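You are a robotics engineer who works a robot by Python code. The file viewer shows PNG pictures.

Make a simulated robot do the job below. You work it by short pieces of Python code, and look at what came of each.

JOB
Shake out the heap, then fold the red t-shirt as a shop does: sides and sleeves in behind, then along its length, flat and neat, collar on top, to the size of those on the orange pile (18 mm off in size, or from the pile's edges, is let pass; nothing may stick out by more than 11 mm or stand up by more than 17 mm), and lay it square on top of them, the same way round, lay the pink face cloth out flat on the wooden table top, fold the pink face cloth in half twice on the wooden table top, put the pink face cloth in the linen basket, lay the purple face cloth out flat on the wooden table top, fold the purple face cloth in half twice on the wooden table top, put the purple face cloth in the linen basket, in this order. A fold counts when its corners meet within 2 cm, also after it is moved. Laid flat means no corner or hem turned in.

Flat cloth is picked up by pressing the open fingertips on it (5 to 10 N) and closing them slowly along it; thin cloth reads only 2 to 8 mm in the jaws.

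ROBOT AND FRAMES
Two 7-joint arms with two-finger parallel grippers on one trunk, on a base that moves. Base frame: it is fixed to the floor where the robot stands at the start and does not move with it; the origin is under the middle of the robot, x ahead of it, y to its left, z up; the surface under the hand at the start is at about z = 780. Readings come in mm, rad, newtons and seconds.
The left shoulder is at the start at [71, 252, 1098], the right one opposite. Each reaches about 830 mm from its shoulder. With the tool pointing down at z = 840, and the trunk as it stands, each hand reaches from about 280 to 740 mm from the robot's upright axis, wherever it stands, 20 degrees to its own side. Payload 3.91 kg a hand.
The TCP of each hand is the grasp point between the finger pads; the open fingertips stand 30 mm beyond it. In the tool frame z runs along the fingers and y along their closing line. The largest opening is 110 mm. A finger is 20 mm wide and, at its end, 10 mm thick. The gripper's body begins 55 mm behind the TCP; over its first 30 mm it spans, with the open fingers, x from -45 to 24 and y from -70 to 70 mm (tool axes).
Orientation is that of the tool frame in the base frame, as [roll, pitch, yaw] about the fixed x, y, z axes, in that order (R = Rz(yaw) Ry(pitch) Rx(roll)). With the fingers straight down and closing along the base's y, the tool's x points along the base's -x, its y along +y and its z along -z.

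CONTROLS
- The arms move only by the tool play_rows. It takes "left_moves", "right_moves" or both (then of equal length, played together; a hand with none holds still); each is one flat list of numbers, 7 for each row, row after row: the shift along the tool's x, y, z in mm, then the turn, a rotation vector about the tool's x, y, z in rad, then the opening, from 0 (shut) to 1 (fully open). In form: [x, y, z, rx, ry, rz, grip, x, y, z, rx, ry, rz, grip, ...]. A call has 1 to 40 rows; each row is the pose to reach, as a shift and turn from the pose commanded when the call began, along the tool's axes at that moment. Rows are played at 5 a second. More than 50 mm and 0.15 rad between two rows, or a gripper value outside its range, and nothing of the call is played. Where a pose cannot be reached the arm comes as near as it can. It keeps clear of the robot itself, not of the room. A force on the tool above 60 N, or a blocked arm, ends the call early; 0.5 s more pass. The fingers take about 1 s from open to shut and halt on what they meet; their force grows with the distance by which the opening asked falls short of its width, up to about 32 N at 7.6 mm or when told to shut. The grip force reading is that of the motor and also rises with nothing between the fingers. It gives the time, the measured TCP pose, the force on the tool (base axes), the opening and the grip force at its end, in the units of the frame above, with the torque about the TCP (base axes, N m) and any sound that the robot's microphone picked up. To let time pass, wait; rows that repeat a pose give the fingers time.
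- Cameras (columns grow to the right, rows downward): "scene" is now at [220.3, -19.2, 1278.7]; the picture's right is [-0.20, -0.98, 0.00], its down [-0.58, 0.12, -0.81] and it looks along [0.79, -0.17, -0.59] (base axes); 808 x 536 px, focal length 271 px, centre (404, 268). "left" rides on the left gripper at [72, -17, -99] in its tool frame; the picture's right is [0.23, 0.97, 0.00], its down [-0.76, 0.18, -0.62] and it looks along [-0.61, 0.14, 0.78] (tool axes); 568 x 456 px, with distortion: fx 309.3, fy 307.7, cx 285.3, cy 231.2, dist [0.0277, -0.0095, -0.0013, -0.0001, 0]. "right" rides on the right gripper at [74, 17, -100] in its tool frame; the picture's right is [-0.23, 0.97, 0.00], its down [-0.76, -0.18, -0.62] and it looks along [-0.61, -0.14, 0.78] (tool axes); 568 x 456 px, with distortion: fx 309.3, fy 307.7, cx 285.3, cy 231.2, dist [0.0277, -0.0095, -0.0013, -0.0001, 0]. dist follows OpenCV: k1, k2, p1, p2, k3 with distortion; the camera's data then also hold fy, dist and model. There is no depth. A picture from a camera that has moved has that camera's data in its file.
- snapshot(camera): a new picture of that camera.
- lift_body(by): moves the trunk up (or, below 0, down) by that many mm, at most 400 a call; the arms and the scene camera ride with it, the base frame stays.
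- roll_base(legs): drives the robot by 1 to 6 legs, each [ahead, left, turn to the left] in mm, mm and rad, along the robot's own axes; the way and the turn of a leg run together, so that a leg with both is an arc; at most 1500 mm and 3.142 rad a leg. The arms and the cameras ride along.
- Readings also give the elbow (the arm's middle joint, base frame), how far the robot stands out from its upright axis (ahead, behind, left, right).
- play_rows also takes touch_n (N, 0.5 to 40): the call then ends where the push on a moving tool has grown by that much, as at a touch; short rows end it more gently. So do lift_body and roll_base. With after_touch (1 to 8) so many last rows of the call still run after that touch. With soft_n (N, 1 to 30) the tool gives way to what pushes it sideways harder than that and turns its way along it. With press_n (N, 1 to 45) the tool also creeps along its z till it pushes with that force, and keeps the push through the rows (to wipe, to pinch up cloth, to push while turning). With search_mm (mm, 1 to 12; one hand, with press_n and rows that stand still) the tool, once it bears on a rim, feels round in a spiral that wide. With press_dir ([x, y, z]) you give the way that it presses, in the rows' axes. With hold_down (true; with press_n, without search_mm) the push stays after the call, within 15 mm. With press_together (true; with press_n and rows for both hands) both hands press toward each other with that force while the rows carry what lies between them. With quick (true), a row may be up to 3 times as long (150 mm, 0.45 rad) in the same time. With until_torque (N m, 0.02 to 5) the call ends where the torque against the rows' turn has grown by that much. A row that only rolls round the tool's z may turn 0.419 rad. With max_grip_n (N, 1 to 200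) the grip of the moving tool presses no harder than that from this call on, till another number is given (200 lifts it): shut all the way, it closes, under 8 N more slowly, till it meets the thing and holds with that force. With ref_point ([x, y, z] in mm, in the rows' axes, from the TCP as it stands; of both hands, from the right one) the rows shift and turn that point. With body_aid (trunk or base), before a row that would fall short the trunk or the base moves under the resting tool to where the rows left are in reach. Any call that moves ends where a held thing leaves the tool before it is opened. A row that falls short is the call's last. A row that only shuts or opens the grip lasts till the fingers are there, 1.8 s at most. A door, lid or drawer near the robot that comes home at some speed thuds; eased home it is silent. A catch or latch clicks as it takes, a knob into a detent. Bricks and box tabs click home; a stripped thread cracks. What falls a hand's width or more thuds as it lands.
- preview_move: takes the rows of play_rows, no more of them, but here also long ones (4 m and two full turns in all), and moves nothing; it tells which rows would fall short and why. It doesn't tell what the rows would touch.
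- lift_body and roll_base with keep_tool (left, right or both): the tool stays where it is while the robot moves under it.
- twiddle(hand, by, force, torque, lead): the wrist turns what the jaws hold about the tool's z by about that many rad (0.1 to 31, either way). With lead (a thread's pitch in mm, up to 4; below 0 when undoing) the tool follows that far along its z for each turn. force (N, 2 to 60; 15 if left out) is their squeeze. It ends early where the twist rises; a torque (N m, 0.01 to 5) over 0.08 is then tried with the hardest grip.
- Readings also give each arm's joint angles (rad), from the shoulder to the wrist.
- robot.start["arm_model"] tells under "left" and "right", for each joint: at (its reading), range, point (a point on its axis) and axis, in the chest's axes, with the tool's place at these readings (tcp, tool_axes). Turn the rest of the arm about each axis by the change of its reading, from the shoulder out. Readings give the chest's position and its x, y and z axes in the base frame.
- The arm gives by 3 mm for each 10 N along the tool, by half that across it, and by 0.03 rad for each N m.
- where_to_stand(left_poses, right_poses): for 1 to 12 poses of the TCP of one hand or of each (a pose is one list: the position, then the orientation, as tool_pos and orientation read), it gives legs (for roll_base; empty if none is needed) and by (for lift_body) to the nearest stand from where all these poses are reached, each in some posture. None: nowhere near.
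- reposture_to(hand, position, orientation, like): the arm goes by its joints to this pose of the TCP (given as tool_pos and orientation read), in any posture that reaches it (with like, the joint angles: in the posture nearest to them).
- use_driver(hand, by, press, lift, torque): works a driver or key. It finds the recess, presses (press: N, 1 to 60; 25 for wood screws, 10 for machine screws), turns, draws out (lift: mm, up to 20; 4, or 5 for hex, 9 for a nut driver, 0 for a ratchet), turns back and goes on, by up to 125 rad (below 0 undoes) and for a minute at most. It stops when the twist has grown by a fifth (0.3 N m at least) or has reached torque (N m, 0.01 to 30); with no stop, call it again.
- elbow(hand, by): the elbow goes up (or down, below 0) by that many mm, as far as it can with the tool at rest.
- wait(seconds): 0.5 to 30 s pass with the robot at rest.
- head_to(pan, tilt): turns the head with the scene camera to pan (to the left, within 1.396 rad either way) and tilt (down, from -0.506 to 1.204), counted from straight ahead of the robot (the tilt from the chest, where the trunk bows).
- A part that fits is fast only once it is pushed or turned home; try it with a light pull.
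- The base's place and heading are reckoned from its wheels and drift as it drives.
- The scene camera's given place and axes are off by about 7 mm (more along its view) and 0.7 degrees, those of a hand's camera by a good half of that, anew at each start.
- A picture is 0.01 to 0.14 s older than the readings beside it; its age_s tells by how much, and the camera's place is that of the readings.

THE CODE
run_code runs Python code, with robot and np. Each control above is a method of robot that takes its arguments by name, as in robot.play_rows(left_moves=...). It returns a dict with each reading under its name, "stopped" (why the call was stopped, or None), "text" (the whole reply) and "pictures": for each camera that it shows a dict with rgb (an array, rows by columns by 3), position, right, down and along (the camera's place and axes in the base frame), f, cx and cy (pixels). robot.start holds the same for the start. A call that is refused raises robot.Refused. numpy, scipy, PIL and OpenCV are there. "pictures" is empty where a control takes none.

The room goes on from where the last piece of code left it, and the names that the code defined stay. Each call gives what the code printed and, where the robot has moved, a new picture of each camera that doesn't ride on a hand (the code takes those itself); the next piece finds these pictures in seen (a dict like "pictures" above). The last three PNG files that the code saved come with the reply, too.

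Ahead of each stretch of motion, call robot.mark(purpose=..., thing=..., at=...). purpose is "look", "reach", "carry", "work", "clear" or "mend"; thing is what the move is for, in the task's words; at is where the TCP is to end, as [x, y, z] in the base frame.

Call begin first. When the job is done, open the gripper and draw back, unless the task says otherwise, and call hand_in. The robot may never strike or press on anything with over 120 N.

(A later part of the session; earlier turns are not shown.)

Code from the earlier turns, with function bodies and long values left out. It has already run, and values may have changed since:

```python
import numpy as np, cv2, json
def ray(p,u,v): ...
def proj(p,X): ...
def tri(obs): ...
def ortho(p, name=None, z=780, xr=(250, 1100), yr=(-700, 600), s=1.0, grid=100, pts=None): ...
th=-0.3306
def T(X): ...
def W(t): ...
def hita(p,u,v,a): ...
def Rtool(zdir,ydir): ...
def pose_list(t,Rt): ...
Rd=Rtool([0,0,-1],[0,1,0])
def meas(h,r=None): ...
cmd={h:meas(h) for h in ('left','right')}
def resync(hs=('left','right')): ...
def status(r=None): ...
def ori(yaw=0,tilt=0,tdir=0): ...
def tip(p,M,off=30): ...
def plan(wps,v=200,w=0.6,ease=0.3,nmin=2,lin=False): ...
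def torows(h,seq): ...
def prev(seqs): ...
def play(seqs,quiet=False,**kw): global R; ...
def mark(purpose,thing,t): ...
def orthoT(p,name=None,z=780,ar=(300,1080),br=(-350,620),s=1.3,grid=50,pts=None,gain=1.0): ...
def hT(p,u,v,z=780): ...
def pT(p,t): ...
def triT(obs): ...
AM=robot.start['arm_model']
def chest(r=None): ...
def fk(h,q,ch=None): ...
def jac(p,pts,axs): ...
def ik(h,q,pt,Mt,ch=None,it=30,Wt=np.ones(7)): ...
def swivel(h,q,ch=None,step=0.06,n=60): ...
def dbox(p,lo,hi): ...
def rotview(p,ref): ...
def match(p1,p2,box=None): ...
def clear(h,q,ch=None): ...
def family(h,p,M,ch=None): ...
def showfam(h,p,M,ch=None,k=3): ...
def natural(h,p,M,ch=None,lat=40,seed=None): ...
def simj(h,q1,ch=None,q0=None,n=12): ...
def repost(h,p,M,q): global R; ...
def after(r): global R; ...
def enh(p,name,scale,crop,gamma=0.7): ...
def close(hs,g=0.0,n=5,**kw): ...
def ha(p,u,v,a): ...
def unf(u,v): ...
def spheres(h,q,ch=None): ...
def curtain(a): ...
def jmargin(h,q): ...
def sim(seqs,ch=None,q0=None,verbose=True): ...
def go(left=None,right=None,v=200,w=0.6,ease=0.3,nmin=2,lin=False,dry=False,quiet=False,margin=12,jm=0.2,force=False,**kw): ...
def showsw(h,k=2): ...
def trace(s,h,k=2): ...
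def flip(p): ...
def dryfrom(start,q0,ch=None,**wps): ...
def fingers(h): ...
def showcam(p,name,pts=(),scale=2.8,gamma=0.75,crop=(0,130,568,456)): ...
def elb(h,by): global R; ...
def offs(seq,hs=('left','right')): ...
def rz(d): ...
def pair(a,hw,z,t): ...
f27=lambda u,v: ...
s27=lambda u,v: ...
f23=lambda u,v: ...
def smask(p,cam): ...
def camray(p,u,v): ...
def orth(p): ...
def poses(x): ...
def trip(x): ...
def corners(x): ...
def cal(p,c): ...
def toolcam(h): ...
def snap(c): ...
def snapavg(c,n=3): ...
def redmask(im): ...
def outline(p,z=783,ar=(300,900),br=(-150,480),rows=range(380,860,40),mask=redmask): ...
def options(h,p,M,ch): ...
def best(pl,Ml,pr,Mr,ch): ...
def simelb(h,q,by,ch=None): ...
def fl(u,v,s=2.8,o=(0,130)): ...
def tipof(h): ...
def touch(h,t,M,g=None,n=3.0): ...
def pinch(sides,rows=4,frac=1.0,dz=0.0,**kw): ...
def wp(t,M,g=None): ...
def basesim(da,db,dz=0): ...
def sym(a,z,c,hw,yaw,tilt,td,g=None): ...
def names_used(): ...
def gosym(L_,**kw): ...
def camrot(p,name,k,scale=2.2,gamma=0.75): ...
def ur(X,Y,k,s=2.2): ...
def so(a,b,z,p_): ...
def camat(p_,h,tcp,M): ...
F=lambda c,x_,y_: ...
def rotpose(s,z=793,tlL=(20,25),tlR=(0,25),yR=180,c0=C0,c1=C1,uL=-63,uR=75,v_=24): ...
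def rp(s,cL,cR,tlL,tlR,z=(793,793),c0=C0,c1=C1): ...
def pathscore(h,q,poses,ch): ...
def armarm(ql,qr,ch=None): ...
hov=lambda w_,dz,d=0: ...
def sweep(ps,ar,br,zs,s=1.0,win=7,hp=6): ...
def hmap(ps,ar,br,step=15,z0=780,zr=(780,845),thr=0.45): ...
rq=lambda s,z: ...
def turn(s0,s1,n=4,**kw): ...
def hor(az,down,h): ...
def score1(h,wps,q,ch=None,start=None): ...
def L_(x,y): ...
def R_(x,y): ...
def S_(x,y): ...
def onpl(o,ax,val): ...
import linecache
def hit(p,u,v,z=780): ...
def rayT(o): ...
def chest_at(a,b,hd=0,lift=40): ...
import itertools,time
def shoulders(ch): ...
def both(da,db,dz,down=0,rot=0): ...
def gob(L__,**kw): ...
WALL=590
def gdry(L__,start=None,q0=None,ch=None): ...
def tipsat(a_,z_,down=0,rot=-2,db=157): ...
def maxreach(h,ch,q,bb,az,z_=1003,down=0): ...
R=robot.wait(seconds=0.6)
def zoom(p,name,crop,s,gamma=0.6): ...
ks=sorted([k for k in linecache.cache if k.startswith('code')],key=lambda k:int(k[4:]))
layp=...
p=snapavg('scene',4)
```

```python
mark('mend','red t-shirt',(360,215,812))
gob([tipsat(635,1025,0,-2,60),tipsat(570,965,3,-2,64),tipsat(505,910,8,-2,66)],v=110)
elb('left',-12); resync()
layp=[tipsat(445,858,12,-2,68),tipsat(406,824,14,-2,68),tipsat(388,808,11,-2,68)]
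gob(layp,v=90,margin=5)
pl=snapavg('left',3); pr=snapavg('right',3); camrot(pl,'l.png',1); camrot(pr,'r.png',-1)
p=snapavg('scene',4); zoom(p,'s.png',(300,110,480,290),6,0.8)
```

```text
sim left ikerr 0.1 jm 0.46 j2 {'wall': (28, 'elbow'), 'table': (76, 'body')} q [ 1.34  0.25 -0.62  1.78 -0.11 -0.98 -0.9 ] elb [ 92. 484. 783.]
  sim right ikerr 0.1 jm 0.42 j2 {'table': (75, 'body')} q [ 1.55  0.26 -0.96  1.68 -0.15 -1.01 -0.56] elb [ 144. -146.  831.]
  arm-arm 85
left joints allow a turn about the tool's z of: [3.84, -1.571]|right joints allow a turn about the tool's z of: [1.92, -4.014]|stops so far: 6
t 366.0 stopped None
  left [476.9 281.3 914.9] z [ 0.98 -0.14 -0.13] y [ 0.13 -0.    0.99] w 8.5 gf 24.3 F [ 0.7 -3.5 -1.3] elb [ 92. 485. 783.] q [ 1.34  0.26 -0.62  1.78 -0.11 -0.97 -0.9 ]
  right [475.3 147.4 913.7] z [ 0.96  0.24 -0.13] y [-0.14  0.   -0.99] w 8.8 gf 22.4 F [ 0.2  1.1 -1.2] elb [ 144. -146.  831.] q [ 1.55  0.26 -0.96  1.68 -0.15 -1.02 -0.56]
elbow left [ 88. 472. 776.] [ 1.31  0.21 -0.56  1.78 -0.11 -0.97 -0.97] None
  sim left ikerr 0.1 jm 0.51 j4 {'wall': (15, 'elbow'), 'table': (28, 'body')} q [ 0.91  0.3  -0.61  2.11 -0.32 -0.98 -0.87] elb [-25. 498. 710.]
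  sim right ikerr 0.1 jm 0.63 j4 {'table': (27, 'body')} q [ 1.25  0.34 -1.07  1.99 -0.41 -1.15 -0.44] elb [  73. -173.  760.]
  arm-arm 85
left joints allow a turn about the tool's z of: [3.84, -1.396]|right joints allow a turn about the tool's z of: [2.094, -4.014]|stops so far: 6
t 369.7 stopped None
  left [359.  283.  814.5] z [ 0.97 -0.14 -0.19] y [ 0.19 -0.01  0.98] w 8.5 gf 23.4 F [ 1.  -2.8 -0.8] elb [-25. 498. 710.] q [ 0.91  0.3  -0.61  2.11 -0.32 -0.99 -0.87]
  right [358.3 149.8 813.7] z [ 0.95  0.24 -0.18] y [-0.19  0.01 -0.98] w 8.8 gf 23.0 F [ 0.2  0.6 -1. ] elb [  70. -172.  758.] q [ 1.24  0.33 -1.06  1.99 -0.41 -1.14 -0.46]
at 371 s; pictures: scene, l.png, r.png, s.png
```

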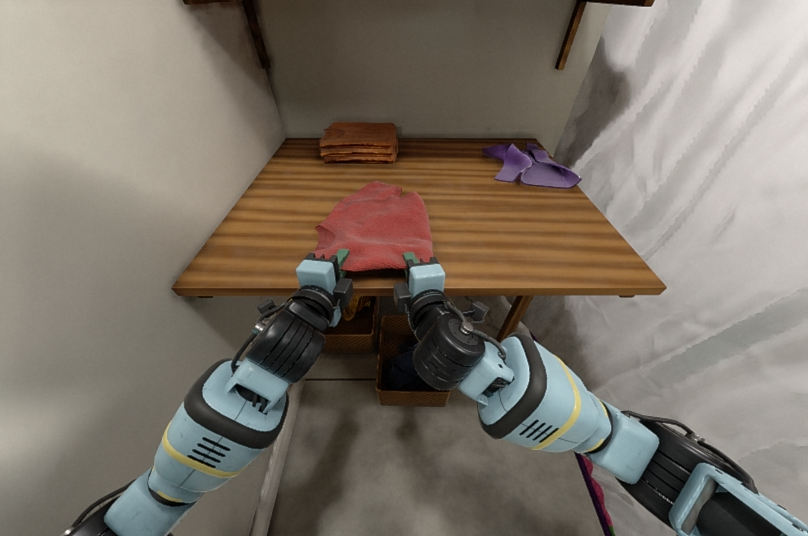

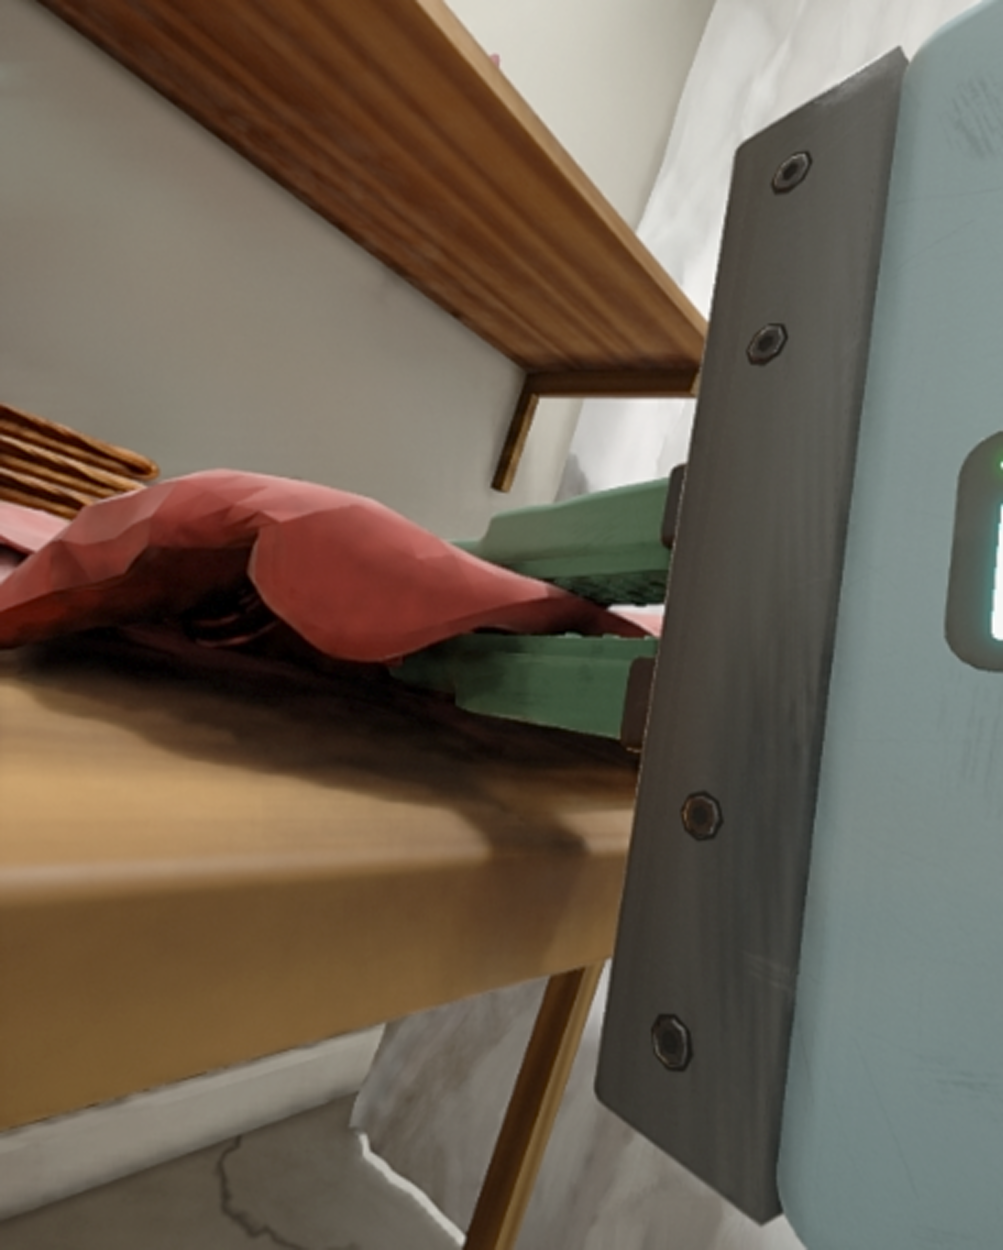

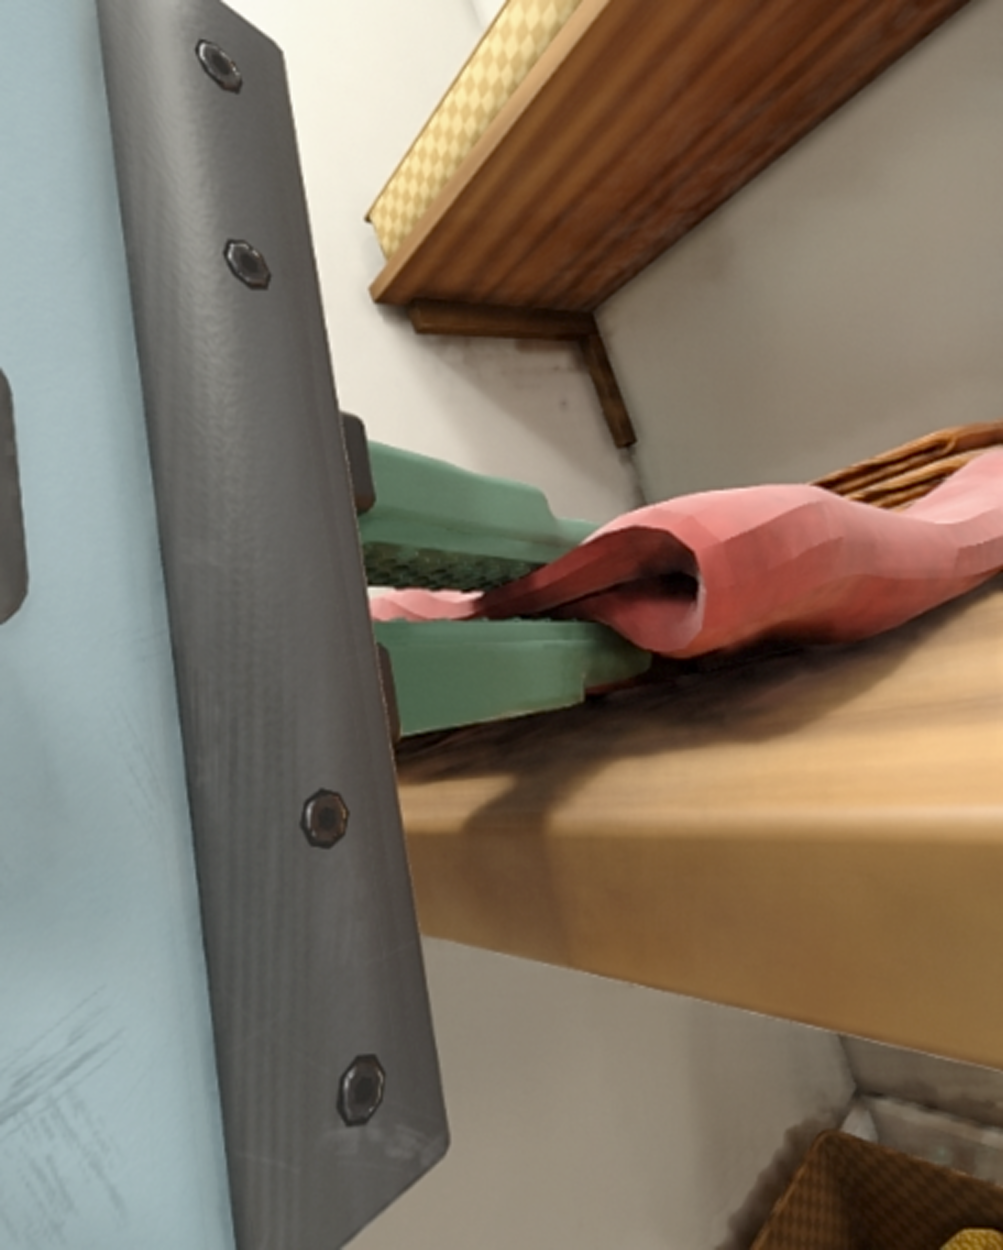

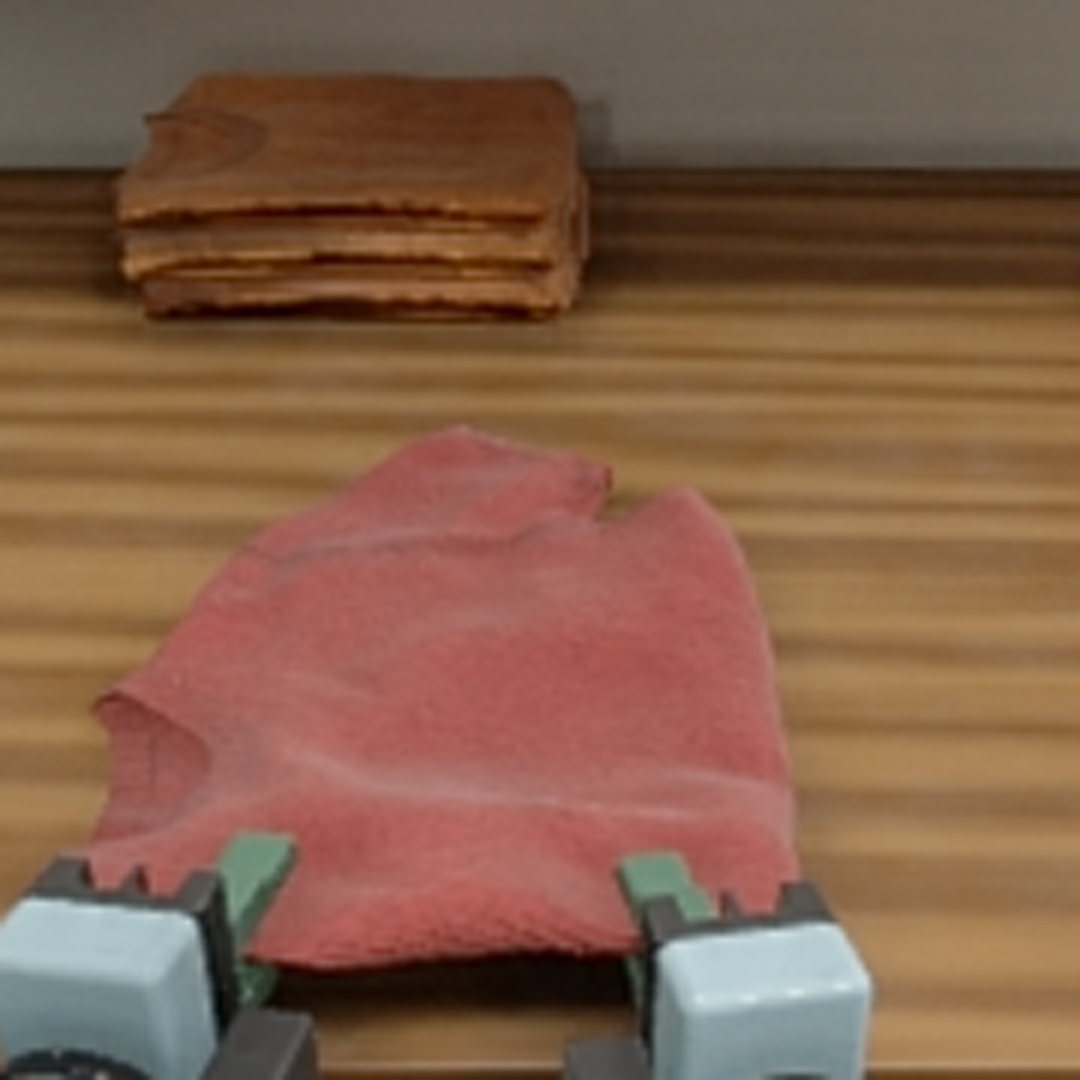

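```python
mark('mend','red t-shirt',(290,215,950))
def opn(x,g): return {h:(w_[0],w_[1],g) for h,w_ in x.items()}
gob([opn(tipsat(388,805,11,-2,68),0.075),opn(tipsat(386,812,11,-2,68),0.25),opn(tipsat(355,813,11,-2,68),0.27),opn(tipsat(333,818,11,-2,68),0.27)],v=45,margin=3)
after(robot.lift_body(by=135))
p=snapavg('scene',6); orthoT(p,'o.png',z=790,s=2,ar=(280,850),br=(-50,450),grid=50); zoom(p,'s.png',(250,100,550,330),4,0.8)
```

```text
sim left ikerr 0.2 jm 0.32 j4 {'wall': (7, 'elbow'), 'table': (40, 'body')} q [ 0.81  0.33 -0.64  2.29 -0.38 -1.08 -0.88] elb [-58. 506. 701.]
  sim right ikerr 0.2 jm 0.45 j4 {'table': (40, 'body')} q [ 1.17  0.34 -1.1   2.16 -0.48 -1.28 -0.49] elb [  52. -175.  745.]
  arm-arm 85
left joints allow a turn about the tool's z of: [3.84, -1.396]|right joints allow a turn about the tool's z of: [2.094, -4.189]|stops so far: 6
t 373.1 stopped None
  left [304.  283.2 823.9] z [ 0.97 -0.14 -0.19] y [ 0.19 -0.01  0.98] w 28.0 gf 0.0 F [ 1.  -2.5 -1. ] elb [-59. 505. 701.] q [ 0.8   0.33 -0.64  2.29 -0.38 -1.08 -0.88]
  right [303.9 148.9 823.1] z [ 0.95  0.24 -0.19] y [-0.19  0.01 -0.98] w 27.8 gf 0.1 F [ 0.1  0.3 -0.8] elb [  52. -177.  746.] q [ 1.17  0.35 -1.1   2.16 -0.47 -1.28 -0.49]
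t 375.4 stopped None
  left [304.7 282.6 957.9] z [ 0.97 -0.14 -0.19] y [ 0.19 -0.01  0.98] w 28.0 gf 0.0 F [ 0.5 -2.4 -0.5] elb [-64. 500. 837.] q [ 0.7   0.31 -0.62  2.23 -0.34 -1.06 -0.89]
  right [303.2 148.9 956.3] z [ 0.95  0.24 -0.19] y [-0.19  0.01 -0.98] w 27.8 gf 0.1 F [-0.2  0.3 -0.5] elb [ -12. -133.  844.] q [ 0.84  0.2  -0.85  2.1  -0.46 -1.12 -0.74]
base [-217.97  162.86] 0.018 [570.0, 290.0, 410.0, 370.0] chest [-177.79  160.37 1151.7 ] [ 0.9   0.02 -0.44] [-406.0, 108.0]
at 375 s; pictures: scene, o.png, s.png
```

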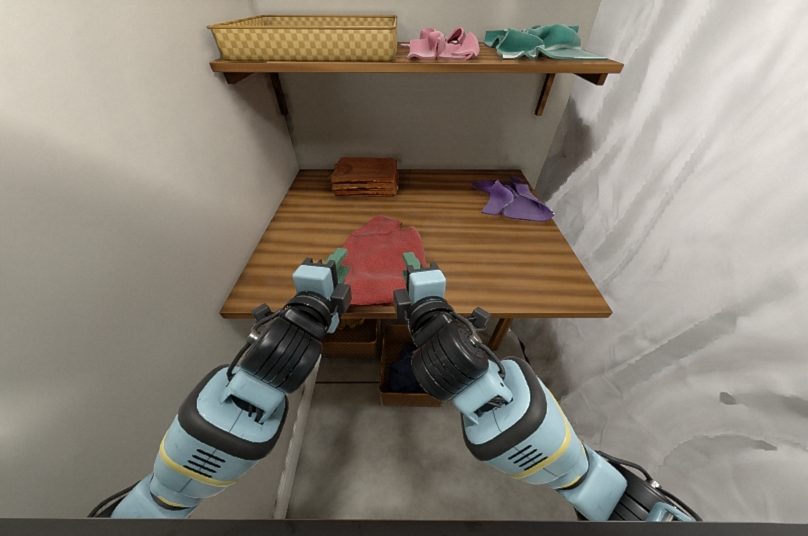

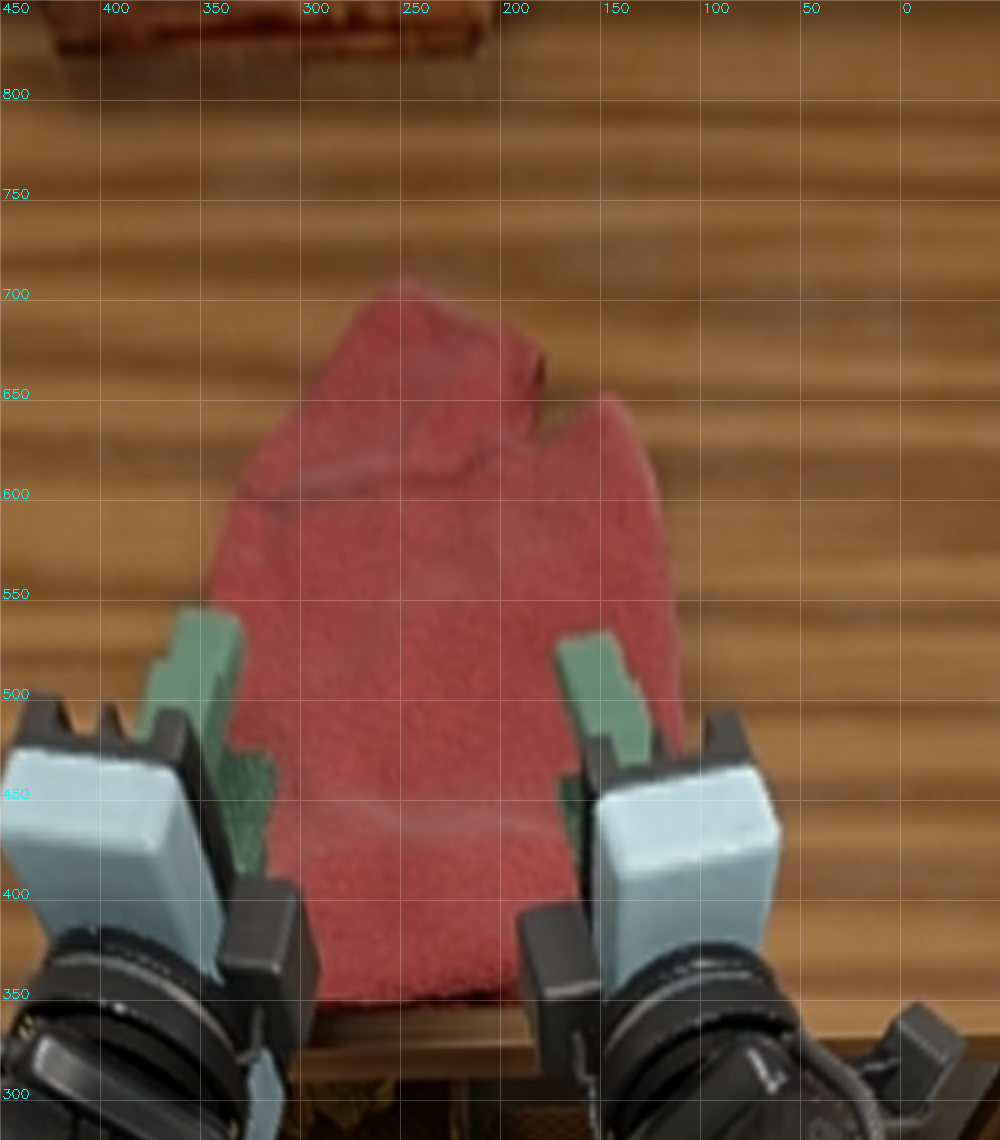

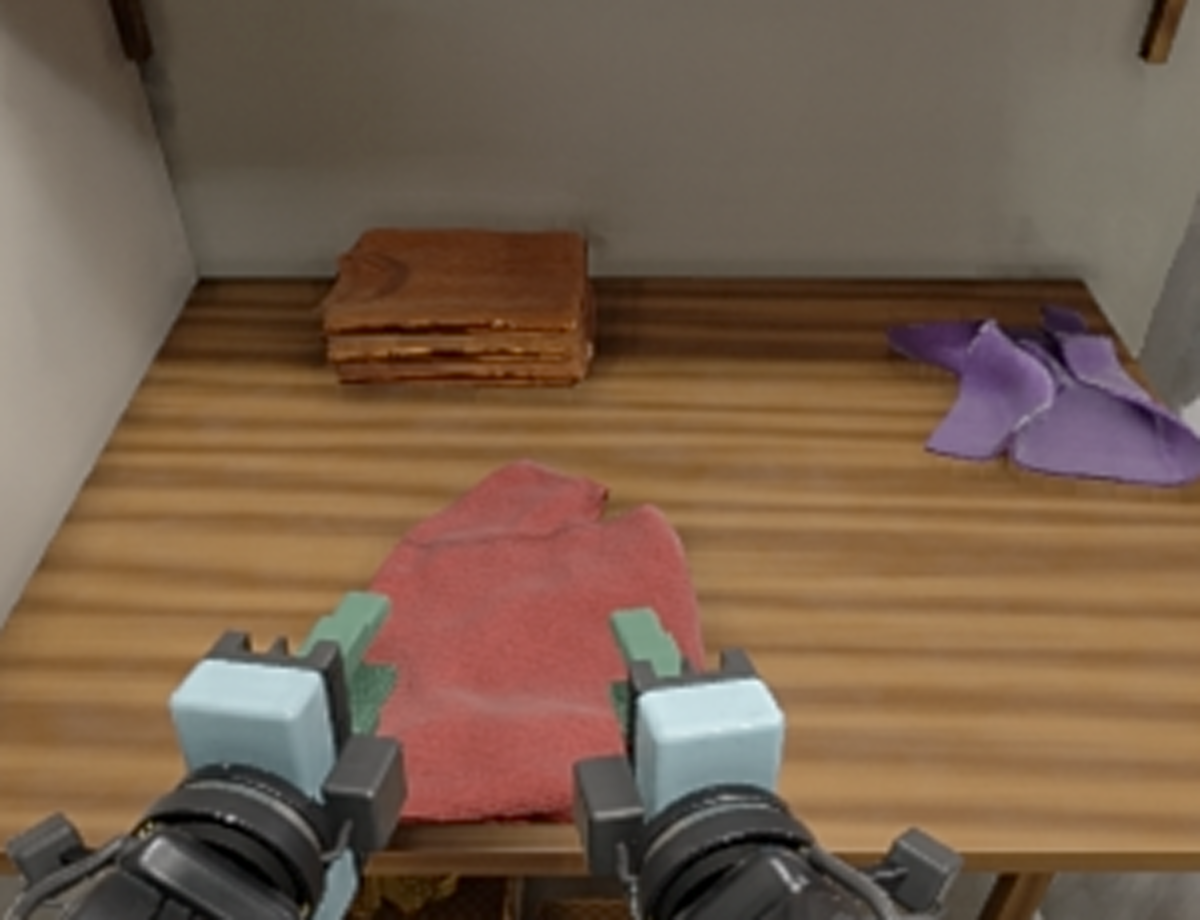

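```python
t0=time.time()
def ev(nm,base,L__,R__,lift=40,hd=1):
    ch=chest_at(base[0],base[1],hd,lift); Ml=ori(*L__[1]); Mr=ori(*R__[1])
    b_=best(tip(L__[0],Ml),Ml,tip(R__[0],Mr),Mr,ch); print(nm,base,lift,b_[:6],b_[8:] if len(b_)>6 else ''); return b_
for base in ((-120,160),(-60,130),(-30,100)):
    ev('start',base,((570,342,785),(-25,32,-25)),((378,342,785),(40,25,40)))
for base in ((-60,130),(-30,100)):
    ev('mid',base,((570,105,985),(-35,38,-35)),((378,105,985),(25,22,30)))
for base in ((-60,70),(-30,100),(0,70)):
    ev('end',base,((570,-140,800),(-42,38,-42)),((378,-140,800),(10,15,20)))
print(time.time()-t0)
```

```text
start (-120, 160) 40 (7, 17, 79, 7, 0.69, 0.22) (array([178., 496., 924.]), array([ 266.,    3., 1109.]))
start (-60, 130) 40 (0, 17, 79, 0, 0.64, 0.16) (array([186., 496., 889.]), array([ 317.,   -9., 1085.]))
start (-30, 100) 40 (-5, -1, 79, 9, 0.68, 0.13) (array([191., 514., 897.]), array([305., -26., 984.]))
mid (-60, 130) 40 (61, 94, 158, 63, 0.55, 0.45) (array([ 310.,  419., 1027.]), array([ 318., -243., 1155.]))
mid (-30, 100) 40 (55, 60, 168, 69, 0.66, 0.43) (array([ 339.,  453., 1069.]), array([ 333., -232., 1272.]))
end (-60, 70) 40 (-16, 54, 4, 60, 0.07, 0.33) (array([ 286.,  191., 1033.]), array([ 149., -401.,  933.]))
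end (-30, 100) 40 (-25, 54, 0, 60, 0.02, 0.31) (array([ 309.,  207., 1032.]), array([ 147., -405.,  954.]))
end (0, 70) 40 (8, 54, 16, 60, 0.19, 0.19) (array([338., 230., 984.]), array([ 155., -389.,  894.]))
0.3514888286590576
at 375 s; pictures: none, as the robot has not moved
```

```python
rng=np.random.default_rng(0)
def srch(tl,tr,ylr,yrr,n=500,bases=None,free=False,top=4):
    out=[]
    for i in range(n):
        base=bases[rng.integers(len(bases))] if bases else (rng.uniform(-200,0),rng.uniform(70,190),rng.uniform(-12,12))
        yl=rng.uniform(*ylr); yr=rng.uniform(*yrr); ol=(yl,rng.uniform(5,42),yl+(rng.uniform(-40,40) if free else 0)); or_=(yr,rng.uniform(5,42),yr+(rng.uniform(-40,40) if free else 0))
        ch=chest_at(*base,40); Ml=ori(*ol); Mr=ori(*or_); b_=best(tip(tl,Ml),Ml,tip(tr,Mr),Mr,ch)
        if len(b_)>6: out.append((b_[:6],np.round(base),np.round(ol),np.round(or_),b_[8],b_[9]))
    out.sort(key=lambda x:-x[0][0])
    for o in out[:top]: print('  ',*o)
    return out
print('Lfar start'); o1=srch((570,342,785),(378,342,785),(-45,0),(0,50),400)
print('Lfar end'); o2=srch((570,-140,800),(378,-140,800),(-60,0),(-20,45),400,free=True)
print('Rfar start'); o3=srch((378,342,785),(570,342,785),(-30,25),(0,35),400)
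print('Rfar end'); o4=srch((378,-140,800),(570,-140,800),(-60,0),(-20,45),400,free=True)
```

```text
Lfar start
   (39, 48, 81, 39, 0.41, 0.38) [-70. 173.  10.] [-23.   6. -23.] [20. 22. 20.] [ 277.  465. 1099.] [303.   7. 953.]
   (38, 69, 71, 72, 0.43, 0.34) [-108.  131.    7.] [-41.  12. -41.] [29. 35. 29.] [ 250.  444. 1096.] [269. -27. 987.]
   (37, 45, 74, 37, 0.51, 0.35) [-90. 155.   3.] [-44.  22. -44.] [47. 31. 47.] [215. 468. 935.] [ 311.  -29. 1085.]
   (36, 36, 72, 40, 0.55, 0.39) [-97. 170.   4.] [-34.  21. -34.] [47. 34. 47.] [213. 477. 941.] [ 309.  -25. 1102.]
Lfar end
   (55, 80, 60, 91, 0.42, 0.43) [-37.  71. -11.] [-23.  30. -53.] [28. 32. 54.] [ 382.  226. 1046.] [  54. -347.  857.]
   (26, 60, 26, 64, 0.35, 0.3) [-10. 110. -10.] [-23.  40. -53.] [  8.  34. -30.] [ 407.  250. 1082.] [ 242. -376. 1063.]
   (21, 59, 83, 95, 0.27, 0.25) [-11. 104. -11.] [-47.  37. -58.] [-17.  38. -17.] [333. 228. 932.] [  48. -296.  840.]
   (17, 76, 17, 76, 0.34, 0.28) [ -6. 107. -11.] [-34.  31. -73.] [ 18.  12. -22.] [ 414.  233. 1085.] [ 180. -387.  976.]
Rfar start
   (35, 70, 35, 92, 0.35, 0.34) [-54. 175.   5.] [-23.  36. -23.] [35. 40. 35.] [ -6. 415. 807.] [291.   1. 944.]
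   (31, 40, 43, 98, 0.51, 0.31) [-87. 131.  10.] [-26.  40. -26.] [34. 36. 34.] [-19. 473. 821.] [ 312.    8. 1029.]
   (29, 70, 48, 49, 0.29, 0.31) [-11. 189.   9.] [-26.  36. -26.] [ 3. 34.  3.] [ -5. 417. 808.] [336.  50. 934.]
   (27, 37, 79, 82, 0.38, 0.29) [-40. 154.  11.] [-21.  39. -21.] [15. 21. 15.] [ -9. 476. 813.] [ 367.   48. 1053.]
Rfar end
   (72, 72, 77, 86, 0.53, 0.62) [-31.  79. -10.] [-50.  38. -76.] [33. 18. 48.] [ 400.  275. 1078.] [ 246. -326.  988.]
   (70, 75, 96, 105, 0.5, 0.51) [-88.  78. -10.] [-31.  39. -46.] [45. 17. 57.] [313. 266. 992.] [ 251. -264. 1105.]
   (48, 64, 90, 48, 0.39, 0.42) [-153.   88.   -4.] [-38.  41. -74.] [-3. 19. 28.] [ 230.  282. 1015.] [ 203. -223. 1027.]
   (47, 71, 69, 47, 0.38, 0.62) [-175.   79.   -6.] [-21.  40. -41.] [-9. 37. 24.] [ 215.  254. 1010.] [ 161. -285. 1043.]
at 375 s; pictures: none, as the robot has not moved
```

```python
def qnow(): return {h:np.array(R[h+'_joint angles']) for h in ('left','right')}
def basepose(): x=R['robot x, y, heading']; return np.r_[T([x[0],x[1],0])[:2],np.degrees(x[2]-th)]
def moved(b1,start=None,ch=None,b0=None):
    """poses and chest after the base rides from b0 to b1=(a,b,heading deg)"""
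    b0=basepose() if b0 is None else np.array(b0,float); start=start or dict(cmd); ch=ch or chest(); Q=rz(b1[2]-b0[2])
    f=lambda x:np.array([b1[0],b1[1],0])+Q@(x-np.array([b0[0],b0[1],0]))
    return {h:(f(start[h][0]),Q@start[h][1]) for h in start},(f(ch[0]),Q@ch[1])
def drive(b1,**kw):
    b0=basepose(); d=np.radians(b1[2]-b0[2]); v_=rz(-b0[2])@np.array([b1[0]-b0[0],b1[1]-b0[1],0])
    if abs(d)>1e-4: v_=rz(-np.degrees(d)/2)@v_*(d/2)/np.sin(d/2)
    after(robot.roll_base(legs=[[float(v_[0]),float(v_[1]),float(d)]],**kw)); print('pose',basepose().round(1))
B1=(-100,140,5)
st,ch1=moved(B1); print({h:(st[h][0]+30*st[h][1][:,2]).round() for h in st})
ML=ori(-40,20,-40); MR=ori(38,32,38)
for el_,er in ((0,0),(-15,0),(0,60),(-15,120)):
    q0=qnow()
    if el_: q0['left']=simelb('left',q0['left'],el_)
    if er: q0['right']=simelb('right',q0['right'],er)
    print('==',el_,er)
    s_,q_=dryfrom(st,q0,ch1,left=[wp((545,345,915),ori(-65,50,-25),0.31),wp((570,345,850),ML,0.31),wp((570,345,785),ML,0.31)],right=[wp((410,250,915),ori(70,55,28),0.31),wp((378,335,850),MR,0.31),wp((378,342,785),MR,0.31)])
```

```text
{'left': array([442., 294., 952.]), 'right': array([449., 172., 951.])}
== 0 0
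  sim left ikerr 0.0 jm 0.37 j6 {'wall': (20, 'elbow')} q [ 1.33  0.05 -0.31  0.95  0.46 -1.5  -0.55] elb [208. 426. 952.]
  sim right ikerr 0.1 jm 0.05 j2 {'table': (73, 'body')} q [ 0.9  -0.32 -0.8   1.46 -0.05 -1.46  0.29] elb [119.  30. 873.]
  arm-arm 6
--
== -15 0
  sim left ikerr 0.0 jm 0.33 j6 {'wall': (65, 'elbow')} q [ 1.32 -0.03 -0.13  0.95  0.29 -1.53 -0.64] elb [207. 403. 948.]
  sim right ikerr 0.1 jm 0.05 j2 {'table': (73, 'body')} q [ 0.9  -0.32 -0.8   1.46 -0.05 -1.46  0.29] elb [119.  30. 873.]
  arm-arm -11
--
== 0 60
  sim left ikerr 0.0 jm 0.37 j6 {'wall': (20, 'elbow')} q [ 1.33  0.05 -0.31  0.95  0.46 -1.5  -0.55] elb [208. 426. 952.]
  sim right ikerr 0.1 jm 0.05 j2 {'table': (73, 'body')} q [ 0.9  -0.32 -0.8   1.46 -0.05 -1.46  0.29] elb [120.  29. 873.]
  arm-arm 6
--
== -15 120
  sim left ikerr 0.0 jm 0.33 j6 {'wall': (65, 'elbow')} q [ 1.32 -0.03 -0.13  0.95  0.29 -1.53 -0.64] elb [207. 403. 948.]
  sim right ikerr 0.1 jm 0.2 j2 {'table': (73, 'body')} q [ 1.08 -0.18 -1.02  1.46  0.18 -1.44  0.53] elb [173.  -5. 891.]
  arm-arm -11
--
at 375 s; pictures: none, as the robot has not moved
```

```python
ML=ori(-44,22,-44); MR=ori(45,32,45)
B2=(-45,80,-10)
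for er in (160,200,240):
    q0=qnow(); q0['right']=simelb('right',q0['right'],er)
    print('==',er,fk('right',q0['right'],ch1)[2][3].round())
    s_,q_=dryfrom(st,q0,ch1,left=[wp((545,345,915),ori(-65,50,-25),0.31),wp((570,345,850),ML,0.31),wp((570,345,785),ML,0.31)],right=[wp((410,240,915),ori(70,55,28),0.31),wp((378,330,850),MR,0.31),wp((378,342,785),MR,0.31)])
    s_,q_=dryfrom(s_,q_,ch1,left=[wp((565,320,860),ori(-35,26,-35),0),wp((560,235,940),ori(-25,30,-25),0)],right=[wp((372,320,860),ori(45,30,45),0),wp((367,220,940),ori(42,28,42),0)])
    s2,ch2=moved(B2,s_,ch1,B1); print({h:(s2[h][0]+30*s2[h][1][:,2]).round() for h in s2})
    s_,q_=dryfrom(s2,q_,ch2,left=[wp((572,-80,880),ori(-28,32,-46),0),wp((570,-140,800),ori(-25,32,-50),0)],right=[wp((378,-80,880),ori(28,30,40),0),wp((378,-140,800),ori(26,30,50),0)])
```

```text
== 160 [ 270. -204. 1007.]
  sim left ikerr 0.0 jm 0.38 j6 {'wall': (20, 'elbow'), 'table': (76, 'cam')} q [ 1.33  0.07 -0.31  0.96  0.51 -1.48 -0.63] elb [206. 432. 950.]
  sim right ikerr 0.1 jm 0.31 j2 {'table': (73, 'body')} q [ 1.22 -0.09 -1.17  1.47  0.39 -1.36  0.56] elb [211. -32. 914.]
  arm-arm 21
--
  sim left ikerr 0.2 jm 0.29 j2 {} q [ 1.37 -0.11 -0.35  1.36  0.29 -1.72 -0.05] elb [217. 370. 963.]
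  sim right ikerr 0.3 jm 0.12 j6 {} q [ 1.36  0.1  -0.91  1.97  0.66 -1.89  0.61] elb [252. -93. 949.]
  arm-arm -1
--
{'left': array([617.,   1., 940.]), 'right': array([427.,  36., 940.])}
  sim left ikerr 0.1 jm 0.04 j2 {'table': (75, 'cam')} q [ 1.23 -0.36 -0.4   0.98  0.13 -1.26  0.28] elb [264. 148. 942.]
  sim right ikerr 0.0 jm 0.12 j6 {'curtain': (16, 'elbow')} q [ 0.86  0.66 -0.61  2.09  0.92 -1.42  0.23] elb [  63. -390.  900.]
  arm-arm 15
--
== 200 [ 288. -197. 1047.]
  sim left ikerr 0.0 jm 0.38 j6 {'wall': (20, 'elbow'), 'table': (76, 'cam')} q [ 1.33  0.07 -0.31  0.96  0.51 -1.48 -0.63] elb [206. 432. 950.]
  sim right ikerr 0.1 jm 0.35 j2 {'table': (73, 'body')} q [ 1.34 -0.05 -1.31  1.47  0.5  -1.3   0.68] elb [236. -42. 939.]
  arm-arm 21
--
  sim left ikerr 0.2 jm 0.29 j2 {} q [ 1.37 -0.11 -0.35  1.36  0.29 -1.72 -0.05] elb [217. 370. 963.]
  sim right ikerr 0.3 jm 0.24 j6 {} q [ 1.49  0.19 -1.05  1.97  0.8  -1.77  0.75] elb [ 275. -120.  986.]
  arm-arm -1
--
{'left': array([617.,   1., 940.]), 'right': array([427.,  36., 940.])}
  sim left ikerr 0.1 jm 0.04 j2 {'table': (75, 'cam')} q [ 1.23 -0.36 -0.4   0.98  0.13 -1.26  0.28] elb [264. 148. 942.]
  sim right ikerr 0.0 jm 0.24 j6 {'curtain': (-21, 'elbow')} q [ 1.04  0.8  -0.86  2.09  1.   -1.25  0.35] elb [  79. -427.  946.]
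  arm-arm 15
--
== 240 [ 301. -184. 1089.]
  sim left ikerr 0.0 jm 0.38 j6 {'wall': (20, 'elbow'), 'table': (76, 'cam')} q [ 1.33  0.07 -0.31  0.96  0.51 -1.48 -0.63] elb [206. 432. 950.]
  sim right ikerr 0.0 jm 0.38 j2 {'table': (73, 'body')} q [ 1.46 -0.02 -1.44  1.47  0.6  -1.23  0.8 ] elb [258. -47. 967.]
  arm-arm 21
--
  sim left ikerr 0.2 jm 0.29 j2 {} q [ 1.37 -0.11 -0.35  1.36  0.29 -1.72 -0.05] elb [217. 370. 963.]
  sim right ikerr 0.0 jm 0.37 j6 {} q [ 1.64  0.26 -1.2   1.97  0.92 -1.64  0.86] elb [ 293. -139. 1028.]
  arm-arm -1
--
{'left': array([617.,   1., 940.]), 'right': array([427.,  36., 940.])}
  sim left ikerr 0.1 jm 0.04 j2 {'table': (75, 'cam')} q [ 1.23 -0.36 -0.4   0.98  0.13 -1.26  0.28] elb [264. 148. 942.]
  sim right ikerr 0.0 jm 0.37 j6 {'curtain': (-43, 'elbow')} q [ 1.24  0.89 -1.13  2.09  1.05 -1.1   0.45] elb [  96. -449.  989.]
  arm-arm 15
--
at 375 s; pictures: none, as the robot has not moved
```

```python
import os; print(os.cpu_count())
t0=time.time(); q=qnow()['left']
for i in range(100): ik('left',q,cmd['left'][0]+[20,10,5],cmd['left'][1])
print((time.time()-t0)*10,'ms'); t0=time.time()
for i in range(100): clear('left',q)
print((time.time()-t0)*10,'ms')
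try:
    import numba; print('numba')
except Exception as e: print(e)
```

```text
2
0.5439233779907227 ms
0.3003811836242676 ms
No module named 'numba'
at 375 s; pictures: none, as the robot has not moved
```

```python
HS=('left','right')
def bRv(v):
    t_=np.linalg.norm(v,axis=-1)[...,None,None]; k=v/np.maximum(np.linalg.norm(v,axis=-1,keepdims=True),1e-12)
    K=np.zeros(v.shape[:-1]+(3,3)); K[...,0,1]=-k[...,2];K[...,0,2]=k[...,1];K[...,1,0]=k[...,2];K[...,1,2]=-k[...,0];K[...,2,0]=-k[...,1];K[...,2,1]=k[...,0]
    return np.eye(3)+np.sin(t_)*K+(1-np.cos(t_))*(K@K)
def bLog(Q):
    v=np.stack([Q[...,2,1]-Q[...,1,2],Q[...,0,2]-Q[...,2,0],Q[...,1,0]-Q[...,0,1]],-1)/2; s=np.linalg.norm(v,axis=-1); c=(np.trace(Q,axis1=-2,axis2=-1)-1)/2
    return v*(np.arctan2(s,c)/np.maximum(s,1e-9))[...,None]
def bRz(d): d=np.radians(np.asarray(d,float)); return bRv(np.stack([0*d,0*d,d],-1))
def bori(y,t,d):
    y,t,d=np.broadcast_arrays(*[np.asarray(x,float) for x in (y,t,d)]); d=np.radians(d); ax=np.stack([np.sin(d),-np.cos(d),0*d],-1)
    return bRv(ax*np.radians(t)[...,None])@bRz(y)@Rd
def mv(Q,v): return (Q@np.asarray(v,float)[...,None])[...,0]
_KM={}
for h in HS:
    m_=AM[h]; ax_=np.array(m_['axis'],float); ax_/=np.linalg.norm(ax_,axis=1)[:,None]; U_,_,V_=np.linalg.svd(np.array(m_['tool_axes'],float).T)
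    _KM[h]=dict(pt=np.array(m_['point'],float),ax=ax_,at=np.array(m_['at']),tcp=np.array(m_['tcp'],float),M=U_@V_,lo=np.array(m_['range'])[:,0],hi=np.array(m_['range'])[:,1])
def bfk(h,q,cp,cM):
    k=_KM[h]; Rm=cM; t_=cp; pts=[];axs=[]; Ri=bRv(k['ax'][None]*(q-k['at'])[...,None])
    for i in range(7):
        p_=Rm@k['pt'][i]+t_; pts.append(p_); axs.append(Rm@k['ax'][i]); Rm=Rm@Ri[:,i]; t_=p_-Rm@k['pt'][i]
    return Rm@k['tcp']+t_,Rm@k['M'],np.stack(pts,1),np.stack(axs,1)
def bjac(p_,pts,axs): return np.concatenate([np.cross(axs,(p_[:,None]-pts)/1000),axs],2).transpose(0,2,1)
def bchest(b,lift):
    L=[-95,0,40,140]; dx=np.interp(lift,L,[66,54,42,-6]); z=np.interp(lift,L,[1022.3,1107.6,1151,1253.5]); pt=np.interp(lift,L,[0.617,0.5226,0.46,0.173]); Q=bRz(b[:,2])
    return np.c_[b[:,:2],z]+Q[:,:,0]*dx[:,None], Q@bRv(np.stack([0*pt,pt,0*pt],-1))
SR=np.array([68,68,77,62,72,58,54,45,30,30,24.]); SN=['upper','upper','elbow','fore','fore','fore','wrist','flange','body','body','cam']
def bsph(h,p_,M_,pts):
    sh,el,wr=pts[:,1],pts[:,3],pts[:,5]
    return np.stack([sh,(sh+el)/2,el]+[el+(wr-el)*s for s in (0.25,0.55,0.75)]+[wr,p_-M_[:,:,2]*135]+[p_+M_@np.array(v) for v in ([-10,-40,-80.],[-10,40,-80.],[78,-17 if h=='left' else 17,-104.])],1)
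def bbox(c,lo,hi): d=np.maximum(np.array(lo)-c,c-np.array(hi)); return np.linalg.norm(np.maximum(d,0),axis=-1)+np.minimum(d.max(-1),0)
class BS:
    def __init__(s,N,q=None,base=None,lift=None,log=False):
        q=q or qnow(); s.N=N; s.q={h:np.tile(q[h],(N,1)) if np.ndim(q[h])==1 else q[h].copy() for h in HS}
        s.b=s.v3(basepose() if base is None else base); s.l=np.zeros(N)+(liftnow() if lift is None else lift); s.terms=[]; s.log=log; s.keys=[]; s.p={};s.M={}
        s.ch=bchest(s.b,s.l)
        for h in HS: s.p[h],s.M[h],_,_=bfk(h,s.q[h],*s.ch)
    def v3(s,t): return np.stack([np.zeros(s.N)+x for x in t],-1) if not (isinstance(t,np.ndarray) and t.ndim==2) else t
    def tipp(s,h): return s.p[h]+30*s.M[h][:,:,2]
    def step(s,score=True,it=2):
        s.ch=bchest(s.b,s.l); S={}; tm={}
        for h in HS:
            q=s.q[h]; k=_KM[h]
            for i in range(it+1):
                p_,M_,pts,axs=bfk(h,q,*s.ch); e=np.c_[(s.p[h]-p_)/1000,bLog(s.M[h]@M_.transpose(0,2,1))]
                if i==it: break
                Jm=bjac(p_,pts,axs); dq=mv(Jm.transpose(0,2,1),np.linalg.solve(Jm@Jm.transpose(0,2,1)+2e-5*np.eye(6),e[...,None])[...,0])
                q=q+dq*np.minimum(1,0.35/np.maximum(np.abs(dq).max(1),1e-9))[:,None]
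            s.q[h]=q; c=S[h]=bsph(h,p_,M_,pts)
            if not score: continue
            m=np.minimum(q-k['lo'],k['hi']-q); m[:,3]=np.minimum(k['hi'][3]-q[:,3]+0.1,q[:,3]-0.2)
            tm[h[0]+'jm']=(m.min(1)-0.15)*200; tm[h[0]+'ik']=90-15*(np.linalg.norm(e[:,:3],axis=1)*1000+np.linalg.norm(e[:,3:],axis=1)*100)
            tm[h[0]+'wall']=((WALL-c[...,1] if h=='left' else c[...,1]-curtain(c[...,0]))-SR).min(1)
            tm[h[0]+'furn']=(np.minimum.reduce([bbox(c,[705,-330,1165],[1062,600,1200]),bbox(c,[725,180,1197],[1062,600,1285]),bbox(c,[330,-331,750],[1062,600,780])+np.array([0]*8+[12,12,12]),1050-c[...,0]])-SR).min(1)
            if s.log: s.last=getattr(s,'last',{}); s.last[h]=(q[0].round(2),pts[0,3].round())
        if score:
            tm['arm']=(np.linalg.norm(S['left'][:,:,None]-S['right'][:,None],axis=-1)-SR[:,None]-SR[None]).min((1,2)); s.terms.append(tm)
    def rep(s,nm,n0):
        if s.log:
            ts=s.terms[n0:]; print(' ',nm,{k:int(min(t[k][0] for t in ts)) for k in ts[0] if min(t[k][0] for t in ts)<45},'Lelb',s.last['left'][1],'Relb',s.last['right'][1],'tips',s.tipp('left')[0].round(),s.tipp('right')[0].round())
    def move(s,left=None,right=None,n=4,score=True):
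        n0=len(s.terms); tg={}
        for h,w_ in (('left',left),('right',right)):
            if w_ is not None:
                M1=np.broadcast_to(bori(*w_[1]) if isinstance(w_[1],tuple) else w_[1],(s.N,3,3)); tg[h]=(s.p[h],s.M[h],s.v3(w_[0])-30*M1[:,:,2],bLog(M1@s.M[h].transpose(0,2,1)))
        for i in range(1,n+1):
            for h,(p0,M0,p1,rv) in tg.items(): s.p[h]=p0+(p1-p0)*i/n; s.M[h]=bRv(rv*i/n)@M0
            s.step(score)
        if score: s.rep('move',n0)
    def base(s,b1=None,lift=None,keep=False,n=2):
        n0=len(s.terms); b0=s.b; l0=s.l; b1=b0 if b1 is None else s.v3(b1); l1=l0 if lift is None else 0*l0+lift; p0=dict(s.p); M0=dict(s.M)
        for i in range(1,n+1):
            s.b=b0+(b1-b0)*i/n; s.l=l0+(l1-l0)*i/n
            if not keep:
                Q=bRz(s.b[:,2]-b0[:,2])
                for h in HS: s.p[h]=np.c_[s.b[:,:2],s.l-l0]+mv(Q,p0[h]-np.c_[b0[:,:2],0*l0]); s.M[h]=Q@M0[h]
            s.step()
        s.rep('base',n0)
    def swv(s,left=0,right=0,n=4,score=True):
        n0=len(s.terms)
        for i in range(n):
            for h,am in (('left',left),('right',right)):
                if np.ndim(am)==0 and am==0: continue
                p_,M_,pts,axs=bfk(h,s.q[h],*s.ch); nv_=np.linalg.svd(bjac(p_,pts,axs))[2][:,-1]
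                de=sum(np.cross(axs[:,j],pts[:,3]-pts[:,j])*nv_[:,j:j+1] for j in range(3)); u=pts[:,5]-pts[:,1]; tg=np.cross(u,pts[:,3]-pts[:,1])*(1 if h=='left' else -1)
                s.q[h]=s.q[h]+nv_*(np.sign((de*tg).sum(1))*am/n)[:,None]
            s.step(score)
        if score: s.rep('swivel',n0)
    def score(s,cap=55):
        X=np.minimum(np.array([v for t in s.terms for v in t.values()]),cap+25); X=np.nan_to_num(X,nan=-999); m=X.min(0)
        return np.minimum(m,cap)-0.02*np.maximum(cap-X,0).sum(0)/np.sqrt(len(s.terms)),m
def liftnow(): return float(np.interp(chest()[0][2],[1022.3,1107.6,1151,1253.5],[-95,0,40,140]))
def optim(build,par,N=160,G=45,reg=0.6,seed=0,show=True):
    """par: name -> (wish, lo, hi)"""
    nm=list(par); x0,lo,hi=np.array([par[k] for k in nm],float).T; sd=(hi-lo)/4; rg=np.random.default_rng(seed); mu=np.zeros(len(nm)); C=np.eye(len(nm)); bst=(-1e9,)
    for g in range(G):
        U=rg.multivariate_normal(mu,C,N); X=np.clip(x0+U*sd,lo,hi); U=(X-x0)/sd
        with np.errstate(all='ignore'): s=build(dict(zip(nm,X.T)),N,False); f,m=s.score()
        f=f-reg*(U**2).sum(1)-getattr(s,'pen',0); o=np.argsort(-f)[:N//5]
        if f[o[0]]>bst[0]: bst=(f[o[0]],m[o[0]],X[o[0]])
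        w=np.log(len(o)+0.5)-np.log(np.arange(1,len(o)+1)); w/=w.sum(); Dv=U[o]-mu; C=0.7*C+0.3*(Dv.T*w)@Dv+1e-5*np.eye(len(nm)); mu=w@U[o]
    x={k:round(float(v),2 if abs(hi[i]-lo[i])<8 else 0) for i,(k,v) in enumerate(zip(nm,bst[2]))}
    print('score %.1f min %.1f'%bst[:2],x)
    if show: build({k:np.array([v]) for k,v in x.items()},1,True)
    return x
s=BS(1,log=True); print(s.tipp('left'),tipof('left'),s.tipp('right'),tipof('right'),np.abs(bori(20,30,40)-ori(20,30,40)).max()); s.swv(0.3,0.8)
```

```text
[[335.1  280.93 952.26]] [333.83 278.51 952.17] [[333.15 158.71 951.15]] [331.74 156.21 950.72] 1.1102230246251565e-16
  swivel {'lwall': -28} Lelb [-35. 542. 861.] Relb [  78. -193.  926.] tips [335. 281. 952.] [333. 159. 951.]
at 375 s; pictures: none, as the robot has not moved
```

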